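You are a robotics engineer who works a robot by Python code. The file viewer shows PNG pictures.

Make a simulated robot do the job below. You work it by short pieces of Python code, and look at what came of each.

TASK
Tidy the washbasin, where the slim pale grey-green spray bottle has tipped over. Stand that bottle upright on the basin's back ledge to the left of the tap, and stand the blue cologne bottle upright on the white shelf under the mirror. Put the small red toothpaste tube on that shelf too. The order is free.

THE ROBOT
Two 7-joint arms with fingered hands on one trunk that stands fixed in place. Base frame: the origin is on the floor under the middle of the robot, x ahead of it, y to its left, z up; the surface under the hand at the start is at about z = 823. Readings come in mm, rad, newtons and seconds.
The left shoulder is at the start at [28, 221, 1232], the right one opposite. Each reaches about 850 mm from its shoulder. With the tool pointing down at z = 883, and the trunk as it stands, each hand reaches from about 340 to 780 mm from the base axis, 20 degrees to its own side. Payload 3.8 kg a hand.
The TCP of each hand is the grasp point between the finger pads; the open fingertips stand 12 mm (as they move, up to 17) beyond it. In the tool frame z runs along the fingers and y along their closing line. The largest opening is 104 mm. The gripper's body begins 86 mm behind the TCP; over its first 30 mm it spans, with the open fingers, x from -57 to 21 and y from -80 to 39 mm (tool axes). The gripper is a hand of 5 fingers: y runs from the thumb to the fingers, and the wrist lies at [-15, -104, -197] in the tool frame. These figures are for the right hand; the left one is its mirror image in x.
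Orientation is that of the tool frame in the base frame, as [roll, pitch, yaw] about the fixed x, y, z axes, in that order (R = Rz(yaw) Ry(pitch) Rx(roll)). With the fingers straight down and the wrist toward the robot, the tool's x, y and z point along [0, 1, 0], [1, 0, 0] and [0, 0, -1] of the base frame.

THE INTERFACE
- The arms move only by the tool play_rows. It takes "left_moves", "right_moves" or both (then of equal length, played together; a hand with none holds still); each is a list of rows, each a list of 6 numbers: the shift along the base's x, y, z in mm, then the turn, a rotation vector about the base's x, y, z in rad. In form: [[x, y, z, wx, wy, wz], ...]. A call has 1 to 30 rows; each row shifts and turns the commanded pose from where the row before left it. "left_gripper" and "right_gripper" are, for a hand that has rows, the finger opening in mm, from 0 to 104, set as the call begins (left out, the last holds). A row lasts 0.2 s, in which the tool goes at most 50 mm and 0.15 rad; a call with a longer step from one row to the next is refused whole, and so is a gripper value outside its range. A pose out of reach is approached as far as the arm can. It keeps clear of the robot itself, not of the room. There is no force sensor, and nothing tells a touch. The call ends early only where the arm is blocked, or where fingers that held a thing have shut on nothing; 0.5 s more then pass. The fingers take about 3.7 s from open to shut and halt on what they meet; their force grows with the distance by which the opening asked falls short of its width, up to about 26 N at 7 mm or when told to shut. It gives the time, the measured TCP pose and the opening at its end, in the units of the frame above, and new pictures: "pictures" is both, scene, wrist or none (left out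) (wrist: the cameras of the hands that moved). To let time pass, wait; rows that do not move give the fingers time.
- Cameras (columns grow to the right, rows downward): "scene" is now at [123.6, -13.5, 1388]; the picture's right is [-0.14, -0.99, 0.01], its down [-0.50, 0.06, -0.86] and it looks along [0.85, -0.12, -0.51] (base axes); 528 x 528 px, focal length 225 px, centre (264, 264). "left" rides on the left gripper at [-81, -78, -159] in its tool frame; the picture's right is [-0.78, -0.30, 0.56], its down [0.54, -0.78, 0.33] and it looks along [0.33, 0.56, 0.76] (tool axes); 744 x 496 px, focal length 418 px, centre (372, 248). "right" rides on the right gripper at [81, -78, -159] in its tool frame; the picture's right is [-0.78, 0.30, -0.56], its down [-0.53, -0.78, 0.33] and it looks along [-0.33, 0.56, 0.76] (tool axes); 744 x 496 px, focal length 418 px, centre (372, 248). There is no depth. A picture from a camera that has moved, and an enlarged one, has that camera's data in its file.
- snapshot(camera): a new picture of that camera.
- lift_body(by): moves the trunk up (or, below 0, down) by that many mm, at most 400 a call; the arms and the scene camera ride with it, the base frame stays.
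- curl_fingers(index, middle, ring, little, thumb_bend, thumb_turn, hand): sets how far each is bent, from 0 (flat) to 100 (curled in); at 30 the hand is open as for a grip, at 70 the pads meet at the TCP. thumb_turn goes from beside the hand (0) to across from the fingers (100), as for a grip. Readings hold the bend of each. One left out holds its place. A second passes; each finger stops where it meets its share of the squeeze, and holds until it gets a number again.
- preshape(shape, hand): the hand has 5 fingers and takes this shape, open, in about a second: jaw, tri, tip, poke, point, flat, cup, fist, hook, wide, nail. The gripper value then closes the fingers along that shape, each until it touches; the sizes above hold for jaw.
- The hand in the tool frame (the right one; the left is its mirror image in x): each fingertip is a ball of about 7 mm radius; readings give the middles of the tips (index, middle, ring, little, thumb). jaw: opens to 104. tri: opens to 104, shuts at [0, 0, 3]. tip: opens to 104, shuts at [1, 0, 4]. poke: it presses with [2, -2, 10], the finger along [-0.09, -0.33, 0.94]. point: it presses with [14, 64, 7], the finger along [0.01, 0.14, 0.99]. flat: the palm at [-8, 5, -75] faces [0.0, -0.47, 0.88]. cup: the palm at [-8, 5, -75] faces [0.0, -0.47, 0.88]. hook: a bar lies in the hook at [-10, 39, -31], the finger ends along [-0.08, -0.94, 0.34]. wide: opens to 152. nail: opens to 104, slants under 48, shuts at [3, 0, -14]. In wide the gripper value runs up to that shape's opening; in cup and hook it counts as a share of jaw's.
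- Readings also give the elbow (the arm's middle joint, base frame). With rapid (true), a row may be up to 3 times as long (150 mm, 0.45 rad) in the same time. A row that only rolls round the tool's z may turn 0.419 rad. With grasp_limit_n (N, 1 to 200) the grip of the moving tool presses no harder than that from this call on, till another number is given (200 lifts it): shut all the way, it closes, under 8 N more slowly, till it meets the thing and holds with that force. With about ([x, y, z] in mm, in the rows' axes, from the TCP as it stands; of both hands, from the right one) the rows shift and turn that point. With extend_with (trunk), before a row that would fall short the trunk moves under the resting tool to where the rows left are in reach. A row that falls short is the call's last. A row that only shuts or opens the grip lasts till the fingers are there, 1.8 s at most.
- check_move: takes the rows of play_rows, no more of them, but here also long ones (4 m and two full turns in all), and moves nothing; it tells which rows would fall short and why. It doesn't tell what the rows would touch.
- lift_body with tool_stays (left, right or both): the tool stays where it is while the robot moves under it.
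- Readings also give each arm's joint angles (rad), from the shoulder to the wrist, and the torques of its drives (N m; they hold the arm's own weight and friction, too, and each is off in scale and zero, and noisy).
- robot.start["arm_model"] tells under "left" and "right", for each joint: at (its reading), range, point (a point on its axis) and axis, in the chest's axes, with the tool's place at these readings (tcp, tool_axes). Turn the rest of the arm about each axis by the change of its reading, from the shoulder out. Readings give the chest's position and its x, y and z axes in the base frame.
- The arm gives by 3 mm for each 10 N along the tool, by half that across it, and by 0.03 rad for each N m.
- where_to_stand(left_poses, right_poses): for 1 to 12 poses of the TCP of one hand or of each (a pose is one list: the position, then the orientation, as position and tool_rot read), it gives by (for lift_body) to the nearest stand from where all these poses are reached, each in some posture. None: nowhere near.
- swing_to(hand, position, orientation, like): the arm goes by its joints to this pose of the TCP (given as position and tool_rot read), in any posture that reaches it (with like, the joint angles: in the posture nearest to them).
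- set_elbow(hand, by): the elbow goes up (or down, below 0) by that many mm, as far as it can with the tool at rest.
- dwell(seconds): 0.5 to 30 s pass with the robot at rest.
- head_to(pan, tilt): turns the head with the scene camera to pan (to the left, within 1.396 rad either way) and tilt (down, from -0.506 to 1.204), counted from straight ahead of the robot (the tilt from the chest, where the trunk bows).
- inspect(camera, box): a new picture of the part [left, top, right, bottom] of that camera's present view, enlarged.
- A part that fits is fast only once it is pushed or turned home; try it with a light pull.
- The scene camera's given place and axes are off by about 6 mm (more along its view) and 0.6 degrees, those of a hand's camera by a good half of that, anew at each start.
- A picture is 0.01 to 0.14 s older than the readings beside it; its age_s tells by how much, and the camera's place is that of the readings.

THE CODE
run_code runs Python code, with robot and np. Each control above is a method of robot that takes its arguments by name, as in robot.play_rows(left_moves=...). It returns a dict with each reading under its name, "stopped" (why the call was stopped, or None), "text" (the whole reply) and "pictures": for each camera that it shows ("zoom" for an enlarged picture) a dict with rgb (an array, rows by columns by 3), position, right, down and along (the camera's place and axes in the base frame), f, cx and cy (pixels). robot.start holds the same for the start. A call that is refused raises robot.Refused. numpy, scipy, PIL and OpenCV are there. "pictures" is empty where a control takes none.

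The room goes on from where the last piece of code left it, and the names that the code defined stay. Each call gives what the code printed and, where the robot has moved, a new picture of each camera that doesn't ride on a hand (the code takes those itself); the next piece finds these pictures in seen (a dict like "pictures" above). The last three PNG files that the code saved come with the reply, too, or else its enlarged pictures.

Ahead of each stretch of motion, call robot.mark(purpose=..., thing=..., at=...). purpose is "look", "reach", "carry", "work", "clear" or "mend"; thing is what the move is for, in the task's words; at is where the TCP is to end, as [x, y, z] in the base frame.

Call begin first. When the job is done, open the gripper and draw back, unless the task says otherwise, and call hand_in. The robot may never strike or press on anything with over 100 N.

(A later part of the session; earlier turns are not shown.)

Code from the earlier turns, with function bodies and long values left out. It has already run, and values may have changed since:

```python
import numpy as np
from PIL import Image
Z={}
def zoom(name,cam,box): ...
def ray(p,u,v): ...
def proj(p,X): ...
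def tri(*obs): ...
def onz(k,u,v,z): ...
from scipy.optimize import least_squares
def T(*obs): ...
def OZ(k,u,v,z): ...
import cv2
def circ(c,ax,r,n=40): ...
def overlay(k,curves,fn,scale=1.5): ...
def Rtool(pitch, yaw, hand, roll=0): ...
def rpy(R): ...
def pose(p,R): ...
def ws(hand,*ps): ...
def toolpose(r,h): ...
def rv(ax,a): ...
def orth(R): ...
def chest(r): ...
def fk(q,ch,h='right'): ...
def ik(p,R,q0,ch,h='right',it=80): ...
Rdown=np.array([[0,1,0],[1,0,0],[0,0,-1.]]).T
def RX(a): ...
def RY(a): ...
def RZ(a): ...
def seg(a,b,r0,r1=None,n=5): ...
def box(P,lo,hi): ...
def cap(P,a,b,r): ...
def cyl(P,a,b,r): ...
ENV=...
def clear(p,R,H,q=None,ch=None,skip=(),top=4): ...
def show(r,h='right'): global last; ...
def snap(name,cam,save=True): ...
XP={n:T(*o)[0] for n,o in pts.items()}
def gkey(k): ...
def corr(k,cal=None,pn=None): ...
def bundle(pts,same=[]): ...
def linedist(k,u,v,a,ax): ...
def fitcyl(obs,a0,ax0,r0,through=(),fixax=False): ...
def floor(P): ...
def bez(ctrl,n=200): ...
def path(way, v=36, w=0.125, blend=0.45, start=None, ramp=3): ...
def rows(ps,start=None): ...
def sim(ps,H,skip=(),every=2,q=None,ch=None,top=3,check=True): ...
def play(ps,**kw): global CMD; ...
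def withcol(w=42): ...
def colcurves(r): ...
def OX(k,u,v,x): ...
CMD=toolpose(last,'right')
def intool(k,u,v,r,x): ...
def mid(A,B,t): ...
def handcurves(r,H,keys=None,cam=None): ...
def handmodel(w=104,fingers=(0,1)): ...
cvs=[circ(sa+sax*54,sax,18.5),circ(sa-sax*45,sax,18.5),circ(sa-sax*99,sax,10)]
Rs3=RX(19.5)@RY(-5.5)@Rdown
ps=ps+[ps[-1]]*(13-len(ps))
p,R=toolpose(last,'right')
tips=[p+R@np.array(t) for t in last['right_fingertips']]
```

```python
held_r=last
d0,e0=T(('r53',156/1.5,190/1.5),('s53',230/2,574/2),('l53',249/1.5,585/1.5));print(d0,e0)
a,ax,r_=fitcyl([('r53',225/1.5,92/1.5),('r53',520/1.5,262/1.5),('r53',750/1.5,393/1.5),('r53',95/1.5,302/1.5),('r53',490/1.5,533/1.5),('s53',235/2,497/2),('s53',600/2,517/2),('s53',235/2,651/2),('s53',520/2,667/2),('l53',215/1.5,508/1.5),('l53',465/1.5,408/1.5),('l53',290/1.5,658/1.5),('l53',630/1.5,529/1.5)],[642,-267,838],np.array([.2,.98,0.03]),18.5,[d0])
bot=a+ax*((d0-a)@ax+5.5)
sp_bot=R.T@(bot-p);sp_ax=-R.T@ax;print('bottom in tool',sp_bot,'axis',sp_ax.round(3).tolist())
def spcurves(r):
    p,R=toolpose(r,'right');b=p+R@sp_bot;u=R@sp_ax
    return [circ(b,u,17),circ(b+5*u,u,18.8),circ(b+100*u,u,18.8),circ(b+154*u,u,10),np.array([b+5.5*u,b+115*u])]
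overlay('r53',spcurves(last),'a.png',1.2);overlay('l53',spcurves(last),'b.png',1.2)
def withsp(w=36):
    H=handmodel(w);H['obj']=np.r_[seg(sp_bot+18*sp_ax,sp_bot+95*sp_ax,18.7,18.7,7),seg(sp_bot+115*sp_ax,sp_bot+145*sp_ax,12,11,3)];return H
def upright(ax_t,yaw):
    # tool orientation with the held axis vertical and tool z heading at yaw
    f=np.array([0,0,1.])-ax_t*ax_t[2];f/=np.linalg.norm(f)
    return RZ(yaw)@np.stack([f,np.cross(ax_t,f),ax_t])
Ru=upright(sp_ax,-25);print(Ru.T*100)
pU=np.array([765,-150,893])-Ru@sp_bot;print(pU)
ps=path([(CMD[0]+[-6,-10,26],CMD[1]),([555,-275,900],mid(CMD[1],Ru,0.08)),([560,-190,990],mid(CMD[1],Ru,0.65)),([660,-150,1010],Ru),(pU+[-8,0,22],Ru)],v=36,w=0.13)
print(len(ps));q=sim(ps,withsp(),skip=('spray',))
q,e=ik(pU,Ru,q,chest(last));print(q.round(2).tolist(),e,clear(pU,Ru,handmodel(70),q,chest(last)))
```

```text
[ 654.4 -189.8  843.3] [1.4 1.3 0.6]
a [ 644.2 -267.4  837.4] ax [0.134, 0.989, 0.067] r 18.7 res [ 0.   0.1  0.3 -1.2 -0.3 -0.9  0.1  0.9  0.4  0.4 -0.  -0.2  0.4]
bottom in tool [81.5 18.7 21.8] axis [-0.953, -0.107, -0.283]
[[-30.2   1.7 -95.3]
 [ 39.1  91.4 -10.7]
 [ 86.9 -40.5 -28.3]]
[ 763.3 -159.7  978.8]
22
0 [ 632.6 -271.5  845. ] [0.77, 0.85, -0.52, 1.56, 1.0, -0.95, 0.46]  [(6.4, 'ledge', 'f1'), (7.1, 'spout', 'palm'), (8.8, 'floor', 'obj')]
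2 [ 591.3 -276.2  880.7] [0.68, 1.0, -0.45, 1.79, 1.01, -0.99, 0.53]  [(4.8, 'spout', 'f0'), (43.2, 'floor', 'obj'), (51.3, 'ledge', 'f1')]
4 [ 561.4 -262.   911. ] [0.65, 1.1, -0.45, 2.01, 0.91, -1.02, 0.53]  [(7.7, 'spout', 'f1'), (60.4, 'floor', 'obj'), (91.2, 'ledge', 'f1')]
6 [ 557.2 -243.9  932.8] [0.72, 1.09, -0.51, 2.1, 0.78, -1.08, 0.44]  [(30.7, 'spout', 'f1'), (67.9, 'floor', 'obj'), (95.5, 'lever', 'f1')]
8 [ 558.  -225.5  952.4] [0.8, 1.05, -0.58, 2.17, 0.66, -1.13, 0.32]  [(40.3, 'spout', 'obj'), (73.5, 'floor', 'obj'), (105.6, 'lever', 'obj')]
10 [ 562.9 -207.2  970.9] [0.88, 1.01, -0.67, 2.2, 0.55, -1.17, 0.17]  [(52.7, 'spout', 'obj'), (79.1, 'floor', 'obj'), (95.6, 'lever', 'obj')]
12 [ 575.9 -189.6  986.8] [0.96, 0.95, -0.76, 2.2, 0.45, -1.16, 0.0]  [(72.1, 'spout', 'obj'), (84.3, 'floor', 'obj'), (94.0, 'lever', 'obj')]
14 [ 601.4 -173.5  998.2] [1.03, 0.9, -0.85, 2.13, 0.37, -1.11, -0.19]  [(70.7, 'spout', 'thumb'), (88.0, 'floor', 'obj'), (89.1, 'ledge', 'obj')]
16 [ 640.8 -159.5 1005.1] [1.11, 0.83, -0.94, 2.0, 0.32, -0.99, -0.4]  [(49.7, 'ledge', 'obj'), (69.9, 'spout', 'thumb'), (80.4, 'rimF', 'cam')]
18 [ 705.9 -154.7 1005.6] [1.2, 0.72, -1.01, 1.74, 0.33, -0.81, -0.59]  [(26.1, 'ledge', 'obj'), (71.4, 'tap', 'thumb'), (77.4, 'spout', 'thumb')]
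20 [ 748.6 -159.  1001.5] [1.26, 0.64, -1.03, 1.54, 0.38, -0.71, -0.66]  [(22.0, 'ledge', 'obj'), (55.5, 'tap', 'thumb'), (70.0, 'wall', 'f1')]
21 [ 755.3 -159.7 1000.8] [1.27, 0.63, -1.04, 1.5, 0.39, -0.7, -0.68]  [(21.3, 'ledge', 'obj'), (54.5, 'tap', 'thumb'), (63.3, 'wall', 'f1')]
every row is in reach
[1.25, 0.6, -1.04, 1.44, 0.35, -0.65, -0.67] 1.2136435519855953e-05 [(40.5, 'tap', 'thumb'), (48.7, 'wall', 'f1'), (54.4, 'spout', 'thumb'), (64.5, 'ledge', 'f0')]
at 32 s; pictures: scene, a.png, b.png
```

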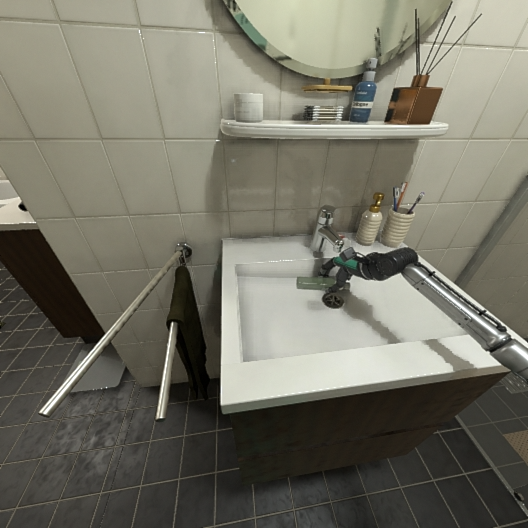

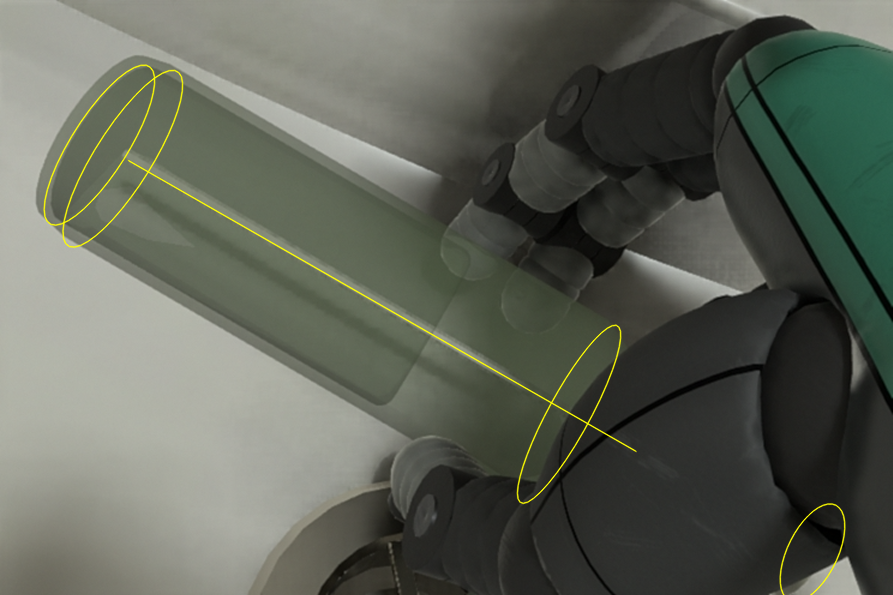

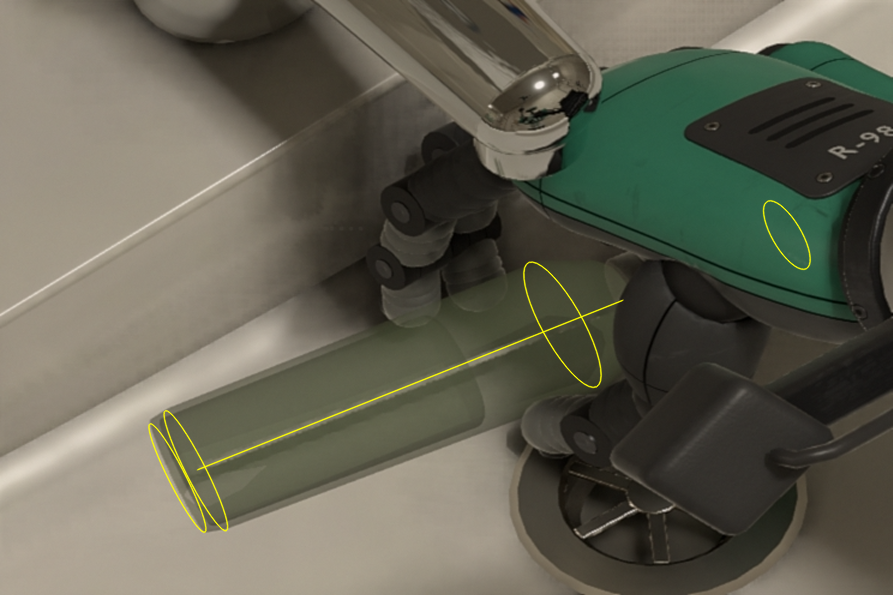

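```python
ps=path([(CMD[0]+[-8,-19,22],CMD[1]),([540,-290,880],mid(CMD[1],Ru,0.03)),([555,-195,990],mid(CMD[1],Ru,0.65)),([660,-150,1018],Ru),(pU+[-8,0,28],Ru)],v=30,w=0.13,ramp=4)
print(len(ps));q=sim(ps[:10],withsp(),skip=('spray',),every=1,check=False)
assert min(clear(p_,R_,withsp(),skip=('spray','floor','ledge'))[0][0] for p_,R_ in ps)>8
robot.mark(purpose='carry',thing='pale grey-green spray bottle',at=pU.tolist())
play(ps,grasp_limit_n=14)
snap('r60','right',False);overlay('r60',spcurves(last),'a.png',1.5)
zoom('s60','scene',[235,165,335,265]);overlay('s60',spcurves(last),'b.png',2)
zoom('l60','left',[450,40,690,200]);overlay('l60',spcurves(last),'c.png',1.5)
```

```text
24
0 [ 633.  -272.2  840. ] [0.76, 0.84, -0.52, 1.55, 1.0, -0.94, 0.45]  [(3.8, 'floor', 'obj'), (5.5, 'ledge', 'f1'), (11.3, 'spout', 'palm')]
1 [ 627.8 -281.   850.6] [0.76, 0.88, -0.5, 1.58, 1.02, -0.96, 0.45]  [(11.6, 'ledge', 'f1'), (12.1, 'spout', 'palm'), (14.2, 'floor', 'obj')]
2 [ 608.9 -286.4  860.6] [0.7, 0.95, -0.46, 1.67, 1.04, -0.96, 0.48]  [(14.1, 'spout', 'palm'), (24.3, 'floor', 'obj'), (31.5, 'ledge', 'f1')]
3 [ 580.5 -288.4  869.1] [0.6, 1.05, -0.42, 1.8, 1.06, -0.94, 0.53]  [(25.3, 'spout', 'f0'), (32.7, 'floor', 'obj'), (60.8, 'ledge', 'f1')]
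4 [ 556.6 -283.6  882.5] [0.54, 1.14, -0.38, 1.94, 1.03, -0.93, 0.57]  [(35.6, 'spout', 'f1'), (43.2, 'floor', 'obj'), (86.6, 'ledge', 'f1')]
5 [ 548.6 -274.1  896.5] [0.55, 1.17, -0.39, 2.02, 0.96, -0.95, 0.57]  [(25.3, 'spout', 'f1'), (50.0, 'floor', 'obj'), (92.3, 'rimF', 'thumb')]
6 [ 546.  -264.4  909.1] [0.58, 1.16, -0.42, 2.08, 0.88, -0.99, 0.53]  [(23.9, 'spout', 'f1'), (55.2, 'floor', 'obj'), (93.8, 'rimF', 'thumb')]
7 [ 545.9 -254.6  920.9] [0.63, 1.15, -0.45, 2.12, 0.81, -1.03, 0.48]  [(31.0, 'spout', 'f1'), (59.7, 'floor', 'obj'), (98.0, 'rimF', 'thumb')]
8 [ 547.1 -244.7  932.4] [0.68, 1.12, -0.49, 2.16, 0.75, -1.07, 0.42]  [(41.8, 'spout', 'f1'), (63.7, 'floor', 'obj'), (103.8, 'rimF', 'thumb')]
9 [ 548.7 -234.9  943.8] [0.73, 1.1, -0.53, 2.19, 0.68, -1.1, 0.35]  [(48.8, 'spout', 'obj'), (67.9, 'floor', 'obj'), (109.1, 'lever', 'f1')]
t 37.3 stopped None
   position [756.3, -160.1, 1007.9]
   tool_rot [-2.78, 1.265, 3.083]
   gripper_width 37.4
   bend [50.0, 53.0, 100.0, 100.0, 61.0, 100.0]
   fingertips [[8.1, 32.3, 3.7], [-8.8, 28.9, 3.7], [-25.1, -5.1, -65.7], [-37.6, -6.4, -70.1], [0.4, -15.7, 2.2]]
   joint angles [1.257, 0.611, -0.998, 1.497, 0.405, -0.712, -0.719]
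   joint torques [16.96, 0.43, 7.18, 3.74, -0.44, 1.02, 0.0]
   elbow [290.7, -368.8, 1023.9]
   chest [19.0, 0.1, 1133.4] [0.9865, 0.0, -0.1637] left [431.0, -5.2, 1435.1]
   err [ 1.  -0.4  1.1] [ 0.  -0.1 -0. ]
at 37 s; pictures: scene, a.png, b.png, c.png
```

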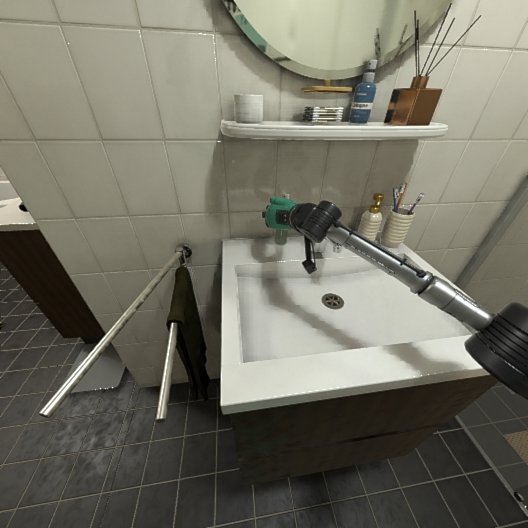

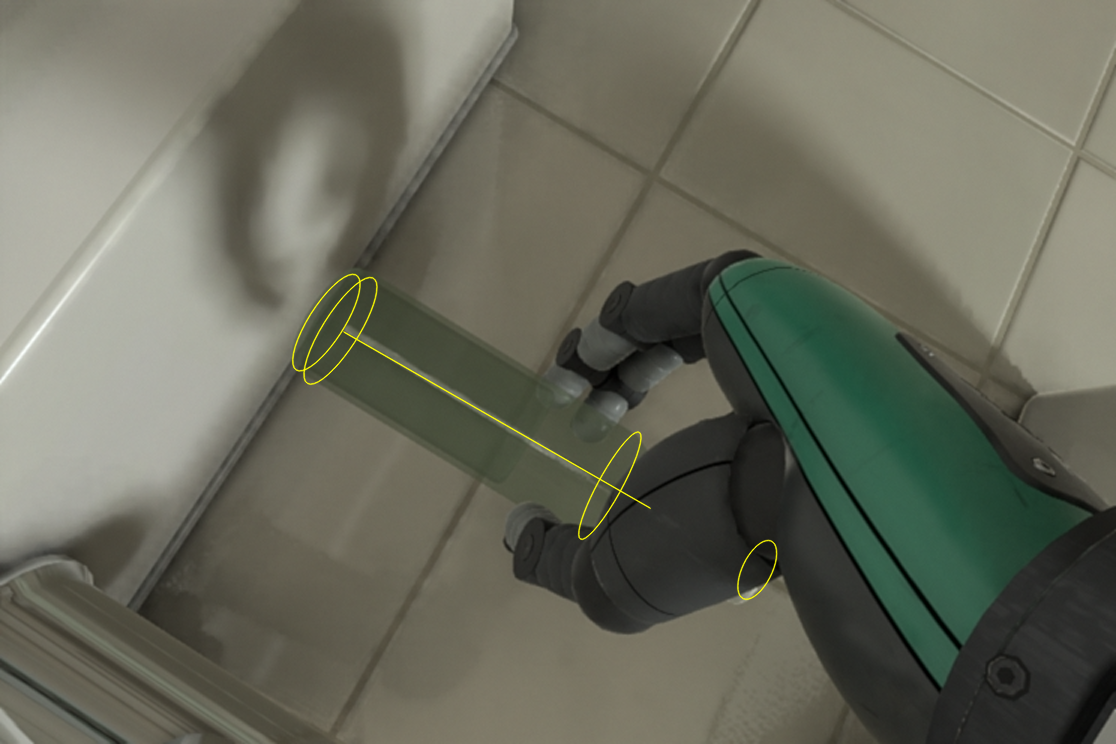

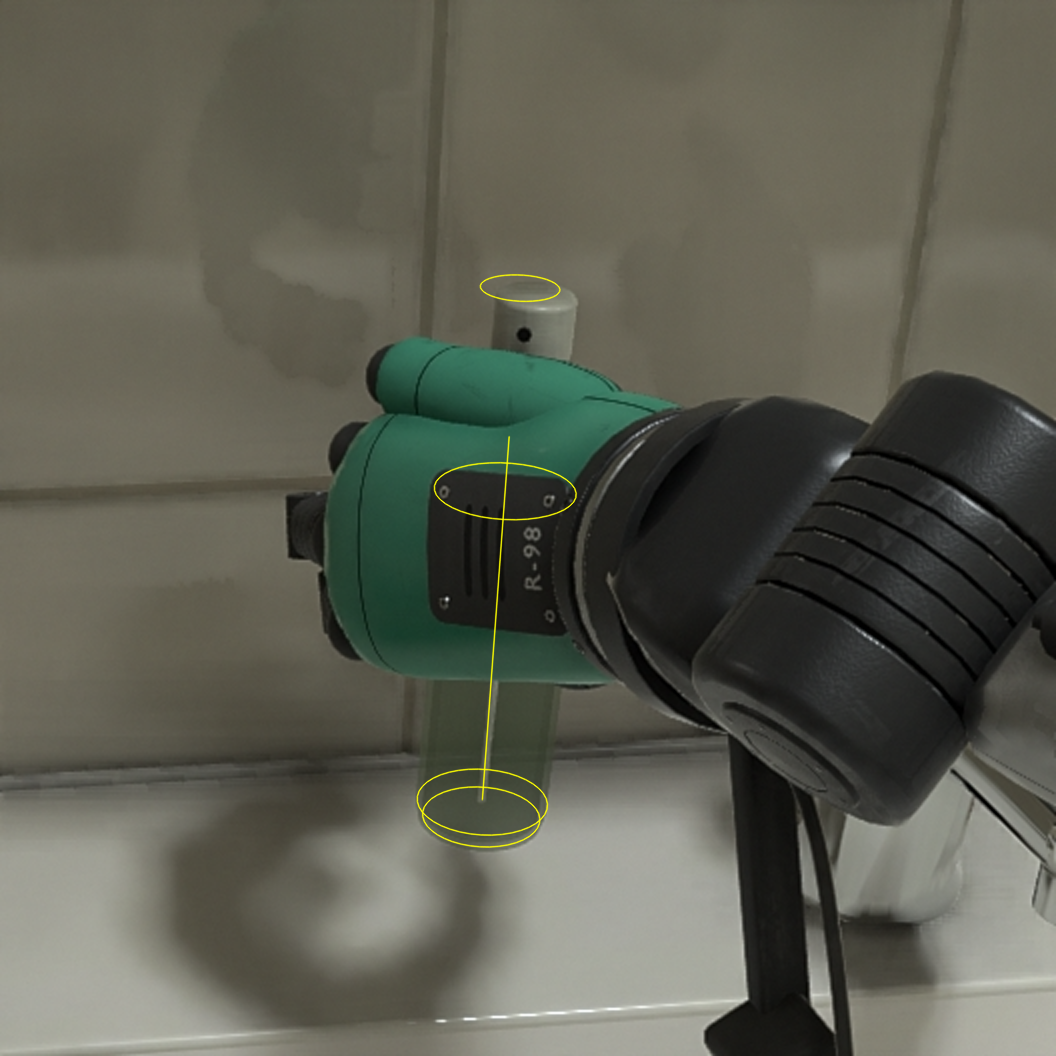

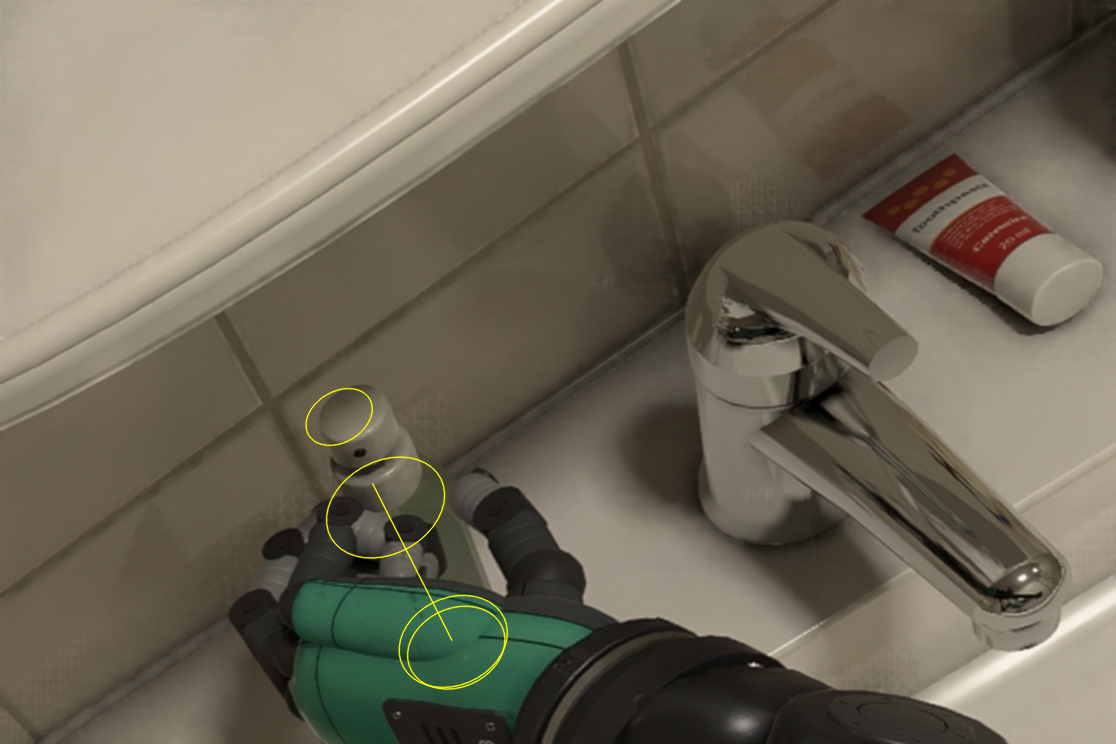

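```python
p,R=toolpose(last,'right')
tp,e=T(('s60',537/2,296/2),('l60',352/1.5,413/1.5));print('top',tp,e)
nz,e=T(('s60',524/2,335/2),('l60',360/1.5,453/1.5));print('nozzle',nz,e)
d0,e=T(('s60',482/2,802/2),('r60',345/1.5,328/1.5));print('dip end',d0,e)
zoom('r61','right',[180,160,450,340])
im=np.clip((Z['r61']['rgb'].astype(float)-30)*2.6,0,255).astype(np.uint8);Image.fromarray(cv2.resize(im,None,fx=1.5,fy=1.5,interpolation=cv2.INTER_CUBIC)).save('a.png')
for uv in [(40,330),(110,237)]: print('edge',OX('r60',uv[0]/1.5,uv[1]/1.5,700))
for uv in [(200,515),(430,165)]: print('back',OX('r60',uv[0]/1.5,uv[1]/1.5,840))
for uv in [(200,1031),(500,1018)]: print('edge s',OX('s60',uv[0]/2,uv[1]/2,700))
```

```text
top [ 757.4 -154.6 1074. ] [0.3 0.3]
nozzle [ 747.8 -149.9 1067.5] [0.2 0.2]
dip end [ 754.8 -149.6  928.5] [0.2 0.2]
edge [ 700.  -185.6  893.2]
edge [ 700.  -162.5  892.9]
back [ 840.  -236.7  896.7]
back [840.  -57.1 895.4]
edge s [700.  -62.5 893.8]
edge s [ 700.  -146.2  891.6]
at 37 s; pictures: a.png
```

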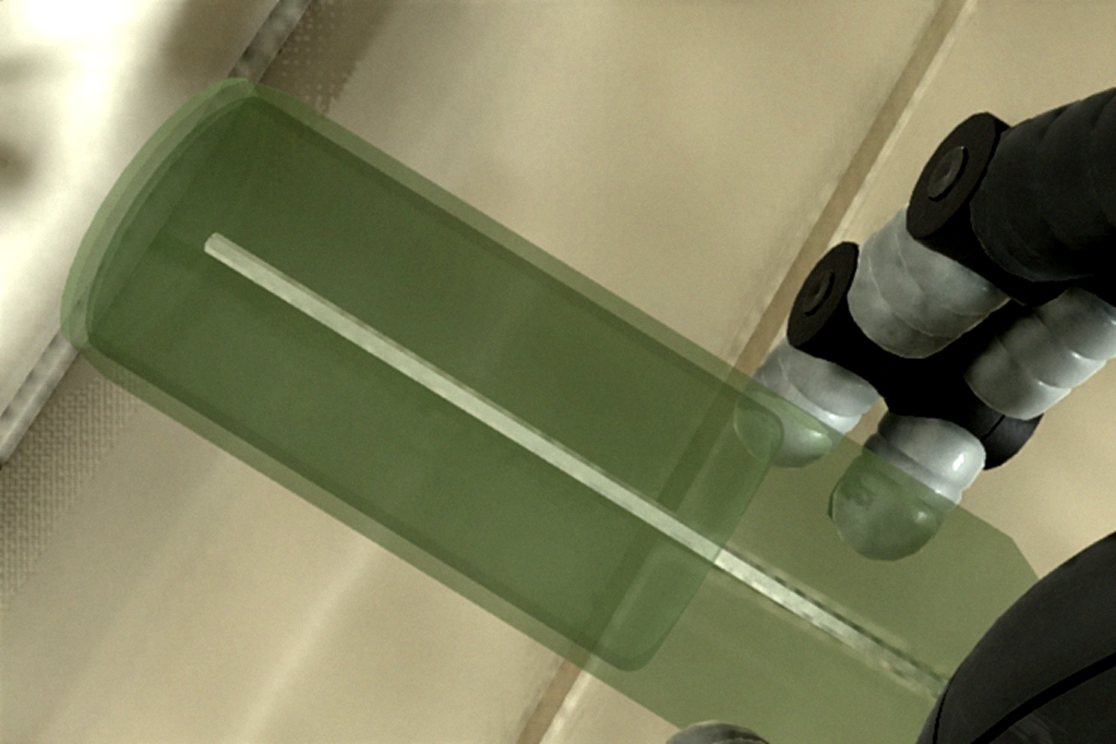

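```python
d0,e=T(('s60',482/2,802/2),('r61',210/1.5,243/1.5))
u=(tp-d0)/np.linalg.norm(tp-d0)
# base plane from the rim of the bottle's foot
obs=[('r61',x/1.5,y/1.5) for x,y in [(62,318),(78,245),(120,170),(175,108),(225,79)]]+[('s60',485/2,852/2),('s60',440/2,840/2),('s60',530/2,838/2)]
def f(x):
    c=d0-x[0]*u;res=[]
    for k,a_,b_ in obs:
        uv=proj(corr(k),circ(c,u,x[1],2000));res.append(np.linalg.norm(uv-[a_,b_],axis=1).min())
    return res
s=least_squares(f,[7,17]);print(s.x,s.fun)
bot=d0-s.x[0]*u;print(bot)
sp_bot=R.T@(bot-p);sp_ax=R.T@u
Ru=upright(sp_ax,-25);pU=np.array([762,-150,892.3])-Ru@sp_bot;print(pU)
assert 4<s.x[0]<9.5
ps=path([(pU+[0,0,12],Ru),(pU,Ru)],v=9,w=0.04,ramp=2);print(len(ps))
play(ps,grasp_limit_n=6)
snap('r62','right',False);overlay('r62',spcurves(last),'a.png',1.5)
zoom('s62','scene',[240,180,328,268]);overlay('s62',spcurves(last),'b.png',1.6)
zoom('r63','right',[120,150,330,290]);im=np.clip((Z['r63']['rgb'].astype(float)-20)*1.9,0,255).astype(np.uint8);Image.fromarray(im).save('c.png')
```

```text
[ 7.1 16. ] [2.6 1.1 0.7 1.1 2.4 0.1 0.2 0.5]
[ 754.  -149.2  921.9]
[ 762.4 -157.8  978.7]
5
t 38.7 stopped None
   position [764.5, -157.7, 977.9]
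   tool_rot [-2.658, 1.284, -3.078]
   gripper_width 39.0
   bend [50.0, 54.0, 100.0, 100.0, 60.0, 100.0]
   fingertips [[8.7, 32.3, 3.6], [-9.0, 28.8, 3.2], [-25.1, -5.1, -65.7], [-37.6, -6.4, -70.1], [0.7, -17.4, 1.8]]
   joint angles [1.211, 0.581, -1.009, 1.445, 0.309, -0.649, -0.703]
   joint torques [17.47, -0.37, 6.78, 3.94, -0.3, 0.98, -0.1]
   elbow [289.4, -360.0, 1013.2]
   chest [19.0, 0.1, 1133.4] [0.9865, 0.0, -0.1637] left [430.9, -5.3, 1435.1]
   err [ 2.1  0.1 -0.8] [-0.   0.2 -0. ]
at 39 s; pictures: scene, a.png, b.png, c.png
```

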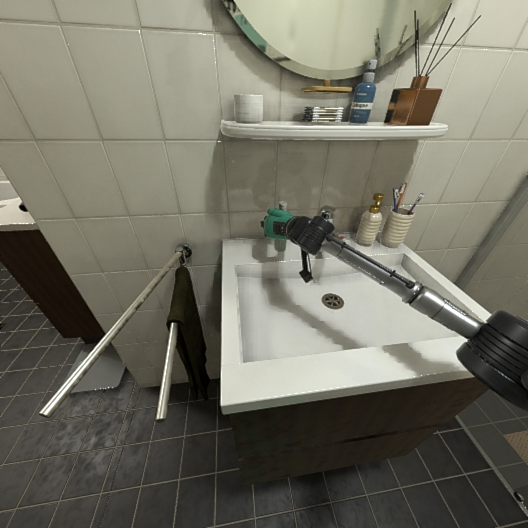

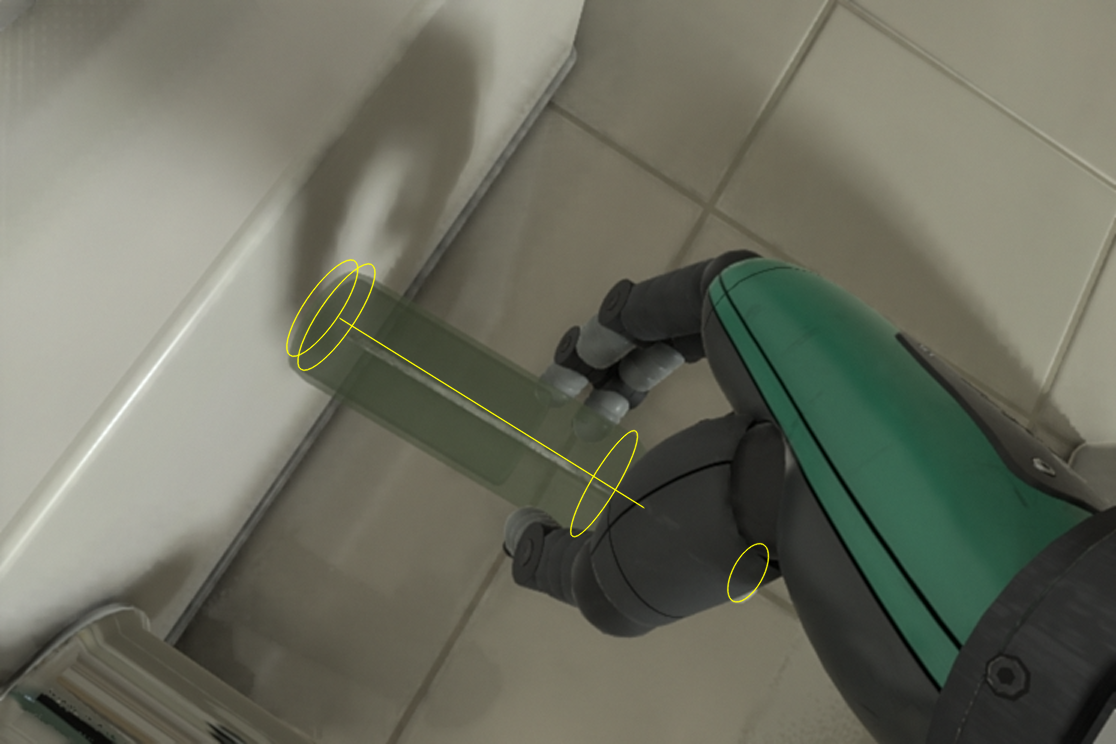

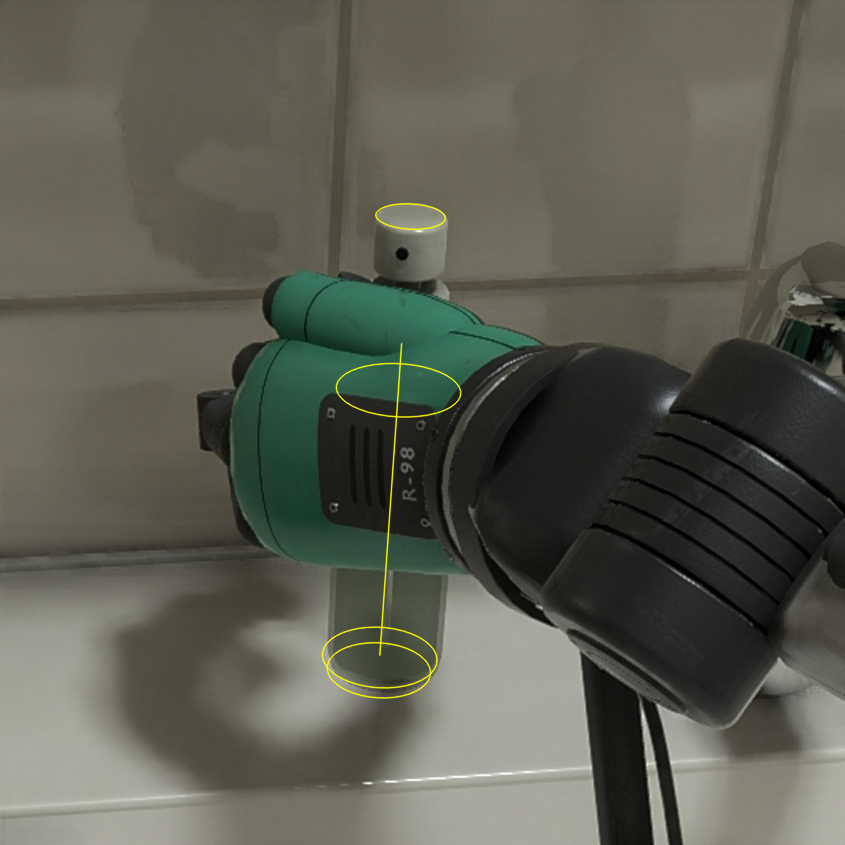

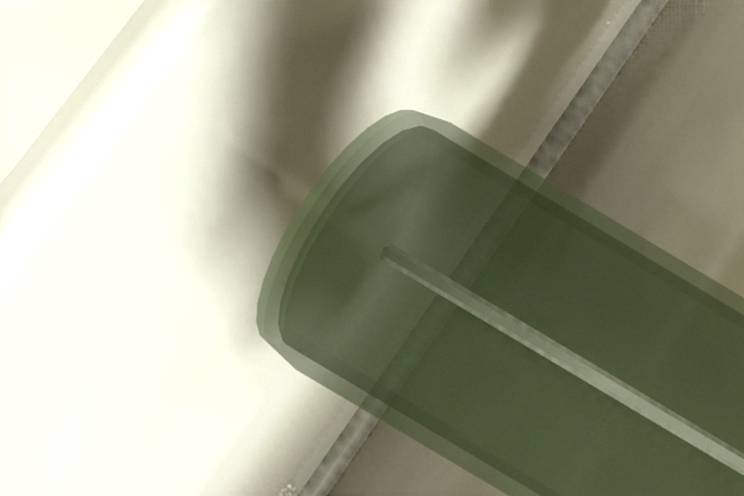

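```python
zoom('l62','left',[450,60,690,220]);overlay('l62',spcurves(last),'a.png',1.5)
zoom('s63','scene',[256,215,306,265]);overlay('s63',[],'b.png',1.6)
zoom('r64','right',[150,160,300,260]);im=np.clip((Z['r64']['rgb'].astype(float)-30)*1.6,0,255).astype(np.uint8);Image.fromarray(im).save('c.png')
for k in ('r60','r61','r62','r63','r64'): print(k,Z[k]['position'],Z[k]['along']*100)
p,R=toolpose(last,'right');print(p+R@[81,-78,-159])
```

```text
r60 [ 563.5 -165.6  983. ] [98.  19.6  4.3]
r61 [ 563.5 -165.6  983. ] [98.  19.6  4.3]
r62 [ 572.  -166.4  950.7] [97.8 20.   5.9]
r63 [ 572.  -166.4  950.7] [97.8 20.   5.9]
r64 [ 572.  -166.4  950.7] [97.8 20.   5.9]
[ 571.9 -165.1  950.3]
at 39 s; pictures: a.png, b.png, c.png
```

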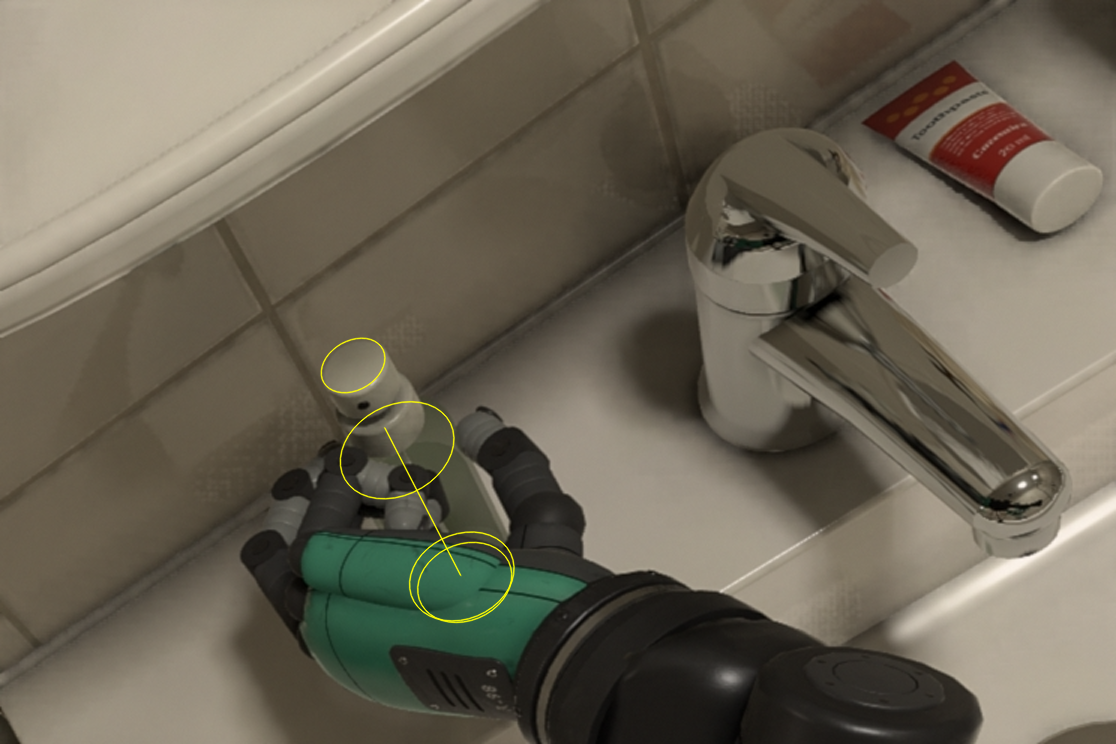

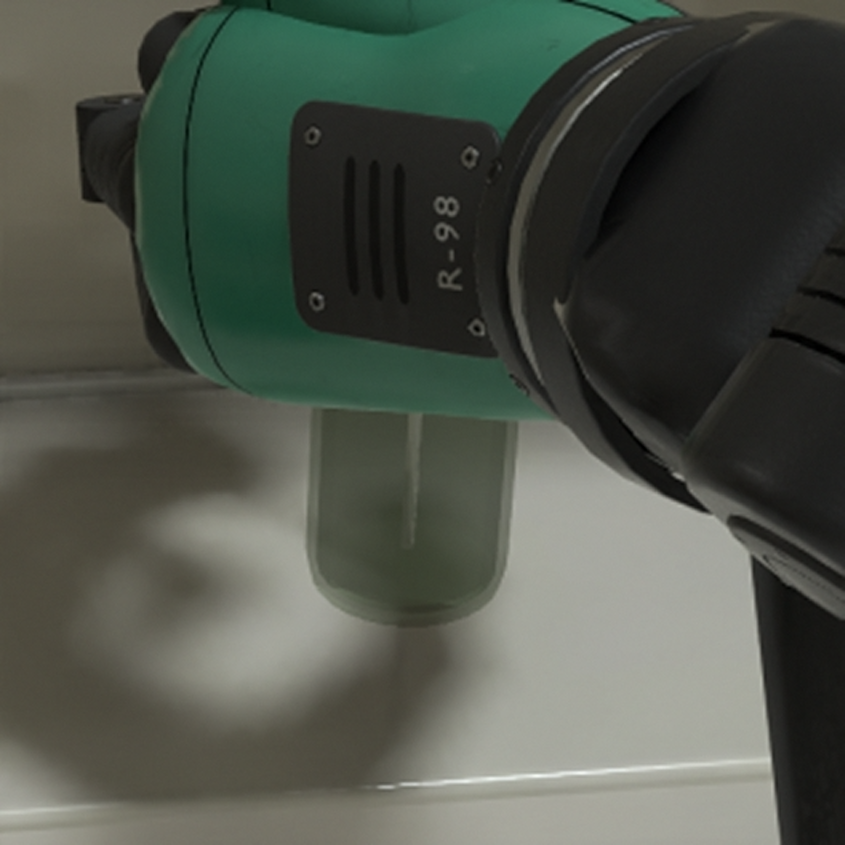

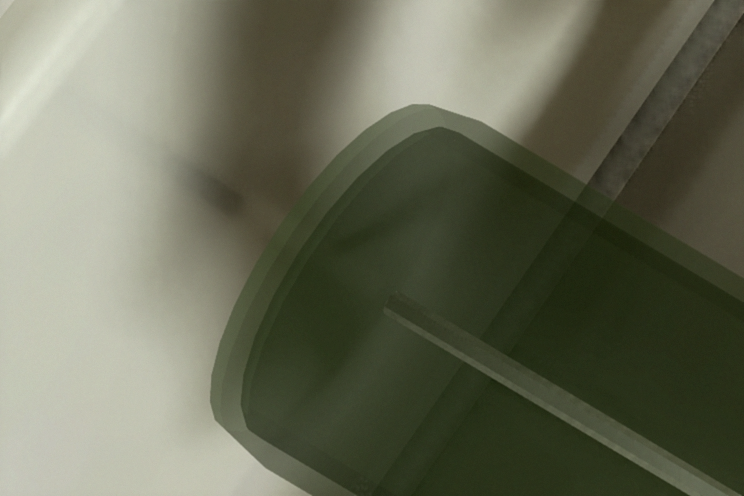

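```python
d1,e=T(('s63',408/1.6,548/1.6),('r64',388,302));print(d1,e)
t1,e=T(('s62',412/1.6,218/1.6),('l62',355/1.5,365/1.5));print(t1,e,np.degrees((t1-d1)[:2]/145))
print('reflection',OX('r64',240,210,d1[0]),'dip',OX('r64',388,302,d1[0]))
for z in (889,891,893,895): print(z,'shadow',OZ('r64',338,245,z),OZ('r64',420,205,z))
```

```text
[ 765.1 -152.4  899.4] [0.5 0.5]
[ 764.1 -150.5 1044.9] [0.1 0.1] [-0.4  0.8]
reflection [ 765.1 -152.8  884.1] dip [ 765.1 -152.8  899.7]
889 shadow [ 778.7 -149.6  889. ] [ 793.7 -140.1  889. ]
891 shadow [ 772.  -150.2  891. ] [ 786.6 -141.   891. ]
893 shadow [ 765.4 -150.7  893. ] [ 779.4 -141.9  893. ]
895 shadow [ 758.7 -151.3  895. ] [ 772.3 -142.8  895. ]
at 39 s; pictures: none, as the robot has not moved
```

```python
back=CMD[0]+[-95,32,5]
robot.mark(purpose='clear',thing='pale grey-green spray bottle',at=back.tolist())
show(robot.play_rows(right_moves=[[0,0,0,0,0,0]],right_gripper=76))
ENV['spray']=lambda P:np.minimum(cyl(P,[764.5,-152,892],[764.5,-152,1000],18.8),cyl(P,[764.5,-152,1000],[764.5,-152,1046],12))
ENV['tube']=lambda P:cyl(P,[754.7,-370,906.4],[836,-370,892.5],12.3)
snap('r65','right')
zoom('l65','left',[450,60,690,220]);overlay('l65',[circ([764.5,-152,1045],[0,0,1],10)],'a.png',1.2)
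sim(path([(back,CMD[1])],v=30,ramp=3),handmodel(76),every=1)
tax=XP['tube cap face']-(XP['tube crimp L']+XP['tube crimp R'])/2;tax/=np.linalg.norm(tax);gc=XP['tube cap face']-12*tax;print(gc)
q=np.array(last['right_joint angles'])
for pit,yaw,rl in ((35,-5,5),(40,-5,5),(40,0,5),(45,-5,5),(40,-10,5)):
    Rt=RX(rl)@Rtool(pit,yaw,'right',180);pt=gc-Rt@[0,0,3]+[0,0,0.8]
    qq,e=ik(pt,Rt,[1.3,0.6,-0.8,0.9,1.4,-0.9,-1.9],chest(last))
    print(pit,yaw,rl,pt,qq.round(2).tolist(),round(e,4),clear(pt,Rt,handmodel(46),qq,chest(last),top=5),clear(pt,Rt,handmodel(22),top=2))
    pp=np.array([745,-134,pt[2]+339]);qq,e=ik(pp,Rt,[1.8,0.4,-0.8,0.9,1.0,-1.4,-1.3],chest(last))
    print('    place',qq.round(2).tolist(),round(e,4),clear(pp,Rt,handmodel(46),qq,chest(last),top=4))
```

```text
t 40.4 stopped None
   position [763.4, -156.9, 979.4]
   tool_rot [-2.658, 1.284, -3.078]
   gripper_width 77.7
   bend [40.0, 41.0, 96.0, 97.0, 40.0, 99.0]
   fingertips [[9.0, 46.1, 4.1], [-8.8, 45.0, 4.1], [-25.5, -7.2, -56.8], [-37.3, -8.1, -63.1], [0.4, -45.9, 3.8]]
   joint angles [1.211, 0.583, -1.009, 1.447, 0.311, -0.651, -0.703]
   joint torques [16.24, 0.09, 6.4, 3.71, -0.21, 0.7, 0.02]
   elbow [288.9, -358.5, 1009.5]
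   chest [18.9, 0.1, 1133.4] [0.9865, 0.0, -0.1636] left [430.8, -5.1, 1435.1]
0 [ 753.3 -154.7  979.2] [1.19, 0.6, -1.0, 1.51, 0.29, -0.68, -0.68]  [(11.0, 'spray', 'f0'), (43.8, 'tap', 'thumb'), (56.1, 'spout', 'thumb')]
1 [ 735.  -148.5  980.1] [1.16, 0.63, -0.99, 1.6, 0.25, -0.73, -0.65]  [(17.1, 'spray', 'f1'), (54.2, 'tap', 'thumb'), (61.6, 'spout', 'thumb')]
2 [ 707.5 -139.3  981.6] [1.11, 0.66, -0.98, 1.72, 0.21, -0.8, -0.6]  [(35.7, 'spray', 'f1'), (64.5, 'rimF', 'fore'), (66.0, 'ledge', 'f0')]
3 [ 686.3 -132.1  982.7] [1.08, 0.68, -0.97, 1.81, 0.18, -0.86, -0.57]  [(54.4, 'spray', 'f1'), (64.2, 'rimF', 'fore'), (67.2, 'ledge', 'f0')]
4 [ 672.9 -127.6  983.4] [1.07, 0.69, -0.97, 1.86, 0.16, -0.89, -0.55]  [(64.5, 'rimF', 'fore'), (67.0, 'spray', 'f1'), (67.9, 'ledge', 'f0')]
5 [ 667.4 -125.8  983.7] [1.06, 0.7, -0.97, 1.89, 0.15, -0.9, -0.54]  [(62.9, 'rimF', 'cam'), (68.3, 'ledge', 'f0'), (72.3, 'spray', 'f1')]
every row is in reach
[ 766.6 -370.1  904.3]
35 -5 5 [ 764.1 -370.   906.9] [1.24, 0.62, -0.55, 0.63, 1.8, -1.0, -2.32] 0.0 [(-0.3, 'ledge', 'f0'), (5.7, 'tap', 'f1'), (8.1, 'soap', 'thumb'), (11.7, 'tube', 'f1'), (21.6, 'spout', 'f1')] [(-1.3, 'ledge', 'f0'), (-0.0, 'tube', 'thumb')]
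    place [1.74, 0.34, -0.61, 0.97, 1.21, -1.21, -1.35] 0.0001 [(-3.3, 'shelf', 'f0'), (8.7, 'swab', 'thumb'), (13.3, 'jar', 'f1'), (76.3, 'mirror', 'f3')]
40 -5 5 [ 764.3 -370.   907.1] [1.35, 0.57, -0.59, 0.46, 1.76, -1.08, -2.3] 0.0 [(0.1, 'ledge', 'f0'), (5.6, 'tap', 'f1'), (7.9, 'soap', 'thumb'), (11.6, 'tube', 'f1'), (21.7, 'spout', 'f1')] [(-0.9, 'ledge', 'f0'), (-0.0, 'tube', 'thumb')]
    place [1.81, 0.29, -0.6, 0.83, 1.23, -1.28, -1.37] 0.0 [(-2.9, 'shelf', 'f0'), (8.4, 'swab', 'thumb'), (12.5, 'jar', 'f1'), (70.9, 'mirror', 'f3')]
40 0 5 [ 764.3 -370.2  907.1] [1.41, 0.53, -0.55, 0.33, 1.74, -1.19, -2.43] 0.0375 [(0.1, 'ledge', 'f0'), (5.6, 'soap', 'thumb'), (8.3, 'tap', 'f1'), (11.9, 'tube', 'f0'), (22.2, 'spout', 'f1')] [(-0.9, 'ledge', 'f0'), (0.0, 'tube', 'thumb')]
    place [1.84, 0.27, -0.58, 0.74, 1.3, -1.3, -1.5] 0.0 [(-2.9, 'shelf', 'f0'), (6.0, 'swab', 'thumb'), (15.5, 'jar', 'f1'), (71.5, 'mirror', 'f3')]
45 -5 5 [ 764.5 -370.1  907.3] [1.46, 0.51, -0.61, 0.3, 1.7, -1.16, -2.29] 0.0215 [(0.5, 'ledge', 'f0'), (5.7, 'tap', 'f1'), (7.6, 'soap', 'thumb'), (11.4, 'tube', 'f1'), (21.1, 'plug', 'f1')] [(-0.4, 'ledge', 'f0'), (-0.0, 'tube', 'thumb')]
    place [1.91, 0.22, -0.6, 0.63, 1.25, -1.33, -1.42] 0.0 [(-2.5, 'shelf', 'f0'), (8.1, 'swab', 'thumb'), (11.7, 'jar', 'f1'), (65.7, 'mirror', 'f3')]
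40 -10 5 [ 764.3 -369.8  907.1] [1.26, 0.63, -0.6, 0.67, 1.72, -0.97, -2.11] 0.0 [(0.1, 'ledge', 'f0'), (3.9, 'tap', 'f1'), (9.7, 'soap', 'thumb'), (10.8, 'tube', 'f1'), (18.9, 'plug', 'f1')] [(-0.8, 'ledge', 'f0'), (-0.3, 'tube', 'f1')]
    place [1.8, 0.3, -0.63, 0.89, 1.16, -1.26, -1.25] 0.0 [(-2.9, 'shelf', 'f0'), (9.7, 'jar', 'f1'), (10.6, 'swab', 'thumb'), (70.2, 'mirror', 'f3')]
at 40 s; pictures: scene, r65.png, a.png
```

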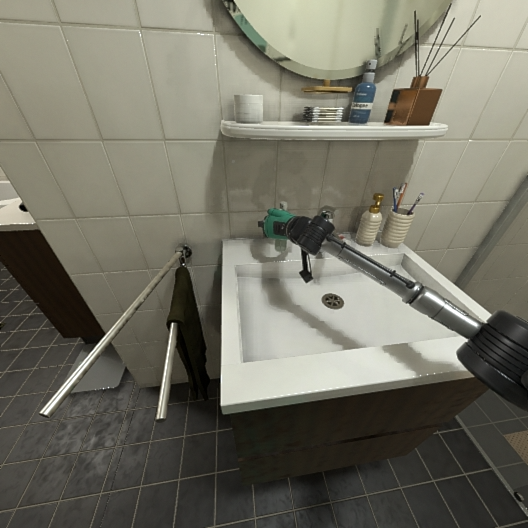

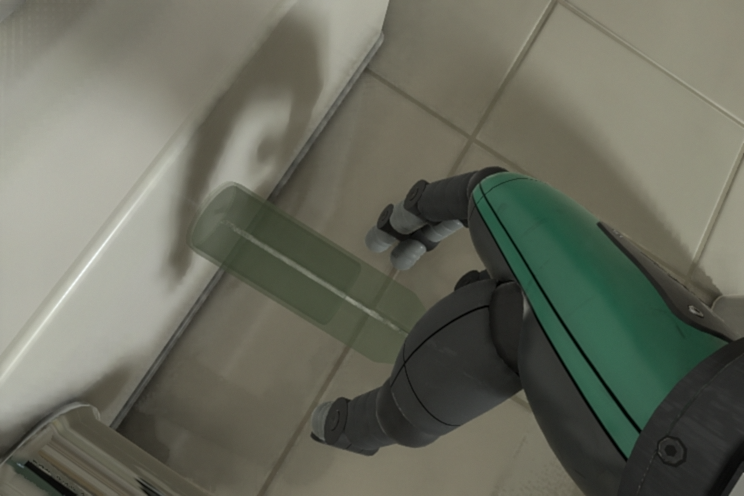

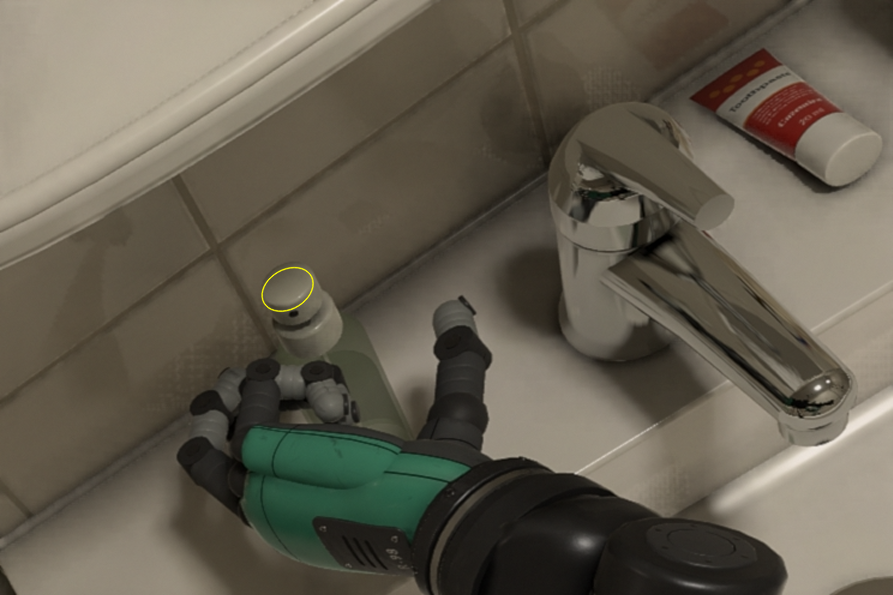

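```python
back=CMD[0]+[-100,22,5]
robot.mark(purpose='clear',thing='pale grey-green spray bottle',at=back.tolist())
ps=path([(back,CMD[1])],v=34,ramp=2)
assert min(clear(p_,R_,handmodel(76))[0][0] for p_,R_ in ps)>6
play(ps)
def tipmodel(w):
    H=handmodel(w,fingers=(0,));f=H['f0'];f[:,0]=np.interp(f[:,2],[-79,4],[10,2]);f[:,1]+=np.interp(f[:,2],[-79,-30,4],[0,4,0]);return H
Rt=Rtool(33,-8,'right',180);ct=np.array([772,-370,902.2]);pt=ct-Rt@[1,0,3.5]
robot.mark(purpose='reach',thing='small red toothpaste tube',at=pt.tolist())
show(robot.preshape(shape='tip',hand='right'))
preT=pt-45*Rt[:,2]+[0,-2,3]
ps=path([([560,-190,1000],mid(CMD[1],Rt,0.3)),([570,-375,1005],Rt),(preT-45*Rt[:,2],Rt),(preT,Rt)],v=40,w=0.13)
q=sim(ps,tipmodel(46));print(len(ps))
print(min(clear(p_,R_,tipmodel(max(46,104-5*i)))[0] for i,(p_,R_) in enumerate(ps)))
qq,e=ik(pt,Rt,q,chest(last));print(pt,qq.round(2).tolist(),e,clear(pt,Rt,tipmodel(44),qq,chest(last),top=5))
print(robot.check_move(right_moves=rows(ps+path([(pt,Rt)],start=ps[-1],v=15)))['text'])
```

```text
t 42.2 stopped None
   position [663.0, -135.4, 983.7]
   tool_rot [-2.658, 1.284, -3.078]
   gripper_width 77.6
   bend [40.0, 41.0, 95.0, 96.0, 40.0, 99.0]
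   fingertips [[8.4, 44.5, 4.0], [-8.8, 45.0, 4.1], [-25.2, -8.1, -55.8], [-35.9, -7.8, -62.1], [0.4, -45.9, 3.8]]
   joint angles [1.072, 0.742, -0.981, 1.909, 0.173, -0.897, -0.531]
   joint torques [12.81, 0.47, 6.25, 3.14, -0.52, 0.64, 0.02]
   elbow [249.3, -398.8, 994.1]
   chest [18.6, -0.2, 1131.7] [0.9863, 0.0, -0.1652] left [430.7, -5.2, 1435.2]
   err [ 0.6  0.4 -0. ] [-0.   0.2 -0. ]
t 43.1 stopped None
   position [664.8, -135.6, 982.9]
   tool_rot [-2.658, 1.284, -3.078]
   gripper_width 98.8
   bend [30.0, 90.0, 95.0, 96.0, 34.0, 97.0]
   fingertips [[0.7, 58.4, 1.4], [-9.7, -4.3, -40.9], [-25.2, -8.1, -55.8], [-35.9, -7.8, -62.1], [0.5, -59.7, 1.9]]
   joint angles [1.072, 0.742, -0.981, 1.908, 0.171, -0.895, -0.531]
   joint torques [13.3, 0.9, 6.3, 3.25, -0.44, 0.54, -0.01]
   elbow [249.3, -398.8, 994.1]
   chest [18.6, -0.2, 1131.7] [0.9863, 0.0, -0.1652] left [430.7, -5.1, 1435.2]
0 [ 651.2 -141.7  985.5] [1.06, 0.79, -0.97, 1.96, 0.19, -0.9, -0.52]  [(54.8, 'rimF', 'cam'), (78.8, 'spout', 'thumb'), (79.2, 'spray', 'f0')]
2 [ 595.8 -172.2  994.3] [0.99, 1.02, -0.9, 2.19, 0.34, -0.88, -0.49]  [(56.7, 'rimF', 'cam'), (66.7, 'spout', 'thumb'), (114.2, 'lever', 'thumb')]
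4 [ 564.9 -239.8 1001. ] [0.96, 1.39, -0.83, 2.26, 0.71, -0.59, -0.57]  [(61.5, 'spout', 'thumb'), (77.9, 'rimF', 'cam'), (118.6, 'lever', 'thumb')]
6 [ 568.3 -316.2 1002.9] [0.99, 1.58, -0.86, 2.08, 1.58, -0.39, -1.3]  [(44.8, 'spout', 'f0'), (93.5, 'rimF', 'cam'), (104.2, 'lever', 'f0')]
8 [ 613.  -368.9  988.4] [1.02, 1.43, -0.84, 1.73, 2.04, -0.58, -1.83]  [(39.9, 'spout', 'f0'), (89.6, 'rimF', 'cam'), (91.6, 'lever', 'f0')]
10 [ 684.  -363.4  960.1] [1.11, 1.13, -0.85, 1.42, 1.91, -0.68, -1.89]  [(12.9, 'spout', 'f0'), (51.2, 'lever', 'f3'), (51.7, 'tap', 'f0')]
12 [ 725.9 -365.5  936.6] [1.17, 0.95, -0.85, 1.16, 1.91, -0.73, -2.02]  [(18.8, 'spout', 'f0'), (26.0, 'tap', 'f0'), (31.6, 'tube', 'f0')]
13 [ 732.3 -366.4  932.5] [1.18, 0.92, -0.85, 1.12, 1.91, -0.74, -2.05]  [(21.0, 'spout', 'f0'), (23.0, 'tap', 'f0'), (25.3, 'tube', 'f0')]
every row is in reach
14
(11.8, 'spout', 'f0')
[ 769.6 -369.7  904.9] [1.26, 0.72, -0.83, 0.77, 1.94, -0.8, -2.26] 4.27479722329428e-05 [(0.9, 'ledge', 'f0'), (7.9, 'soap', 'thumb'), (9.8, 'tube', 'f0'), (10.2, 'tap', 'f0'), (22.6, 'plug', 'f0')]
every row is in reach
right fingertips at the last pose, as now bent (base frame): [[780.0, -313.0, 903.0], [741.0, -370.0, 935.0], [737.0, -372.0, 956.0], [738.0, -373.0, 968.0], [765.0, -429.0, 904.0]]
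at 43 s; pictures: scene
```

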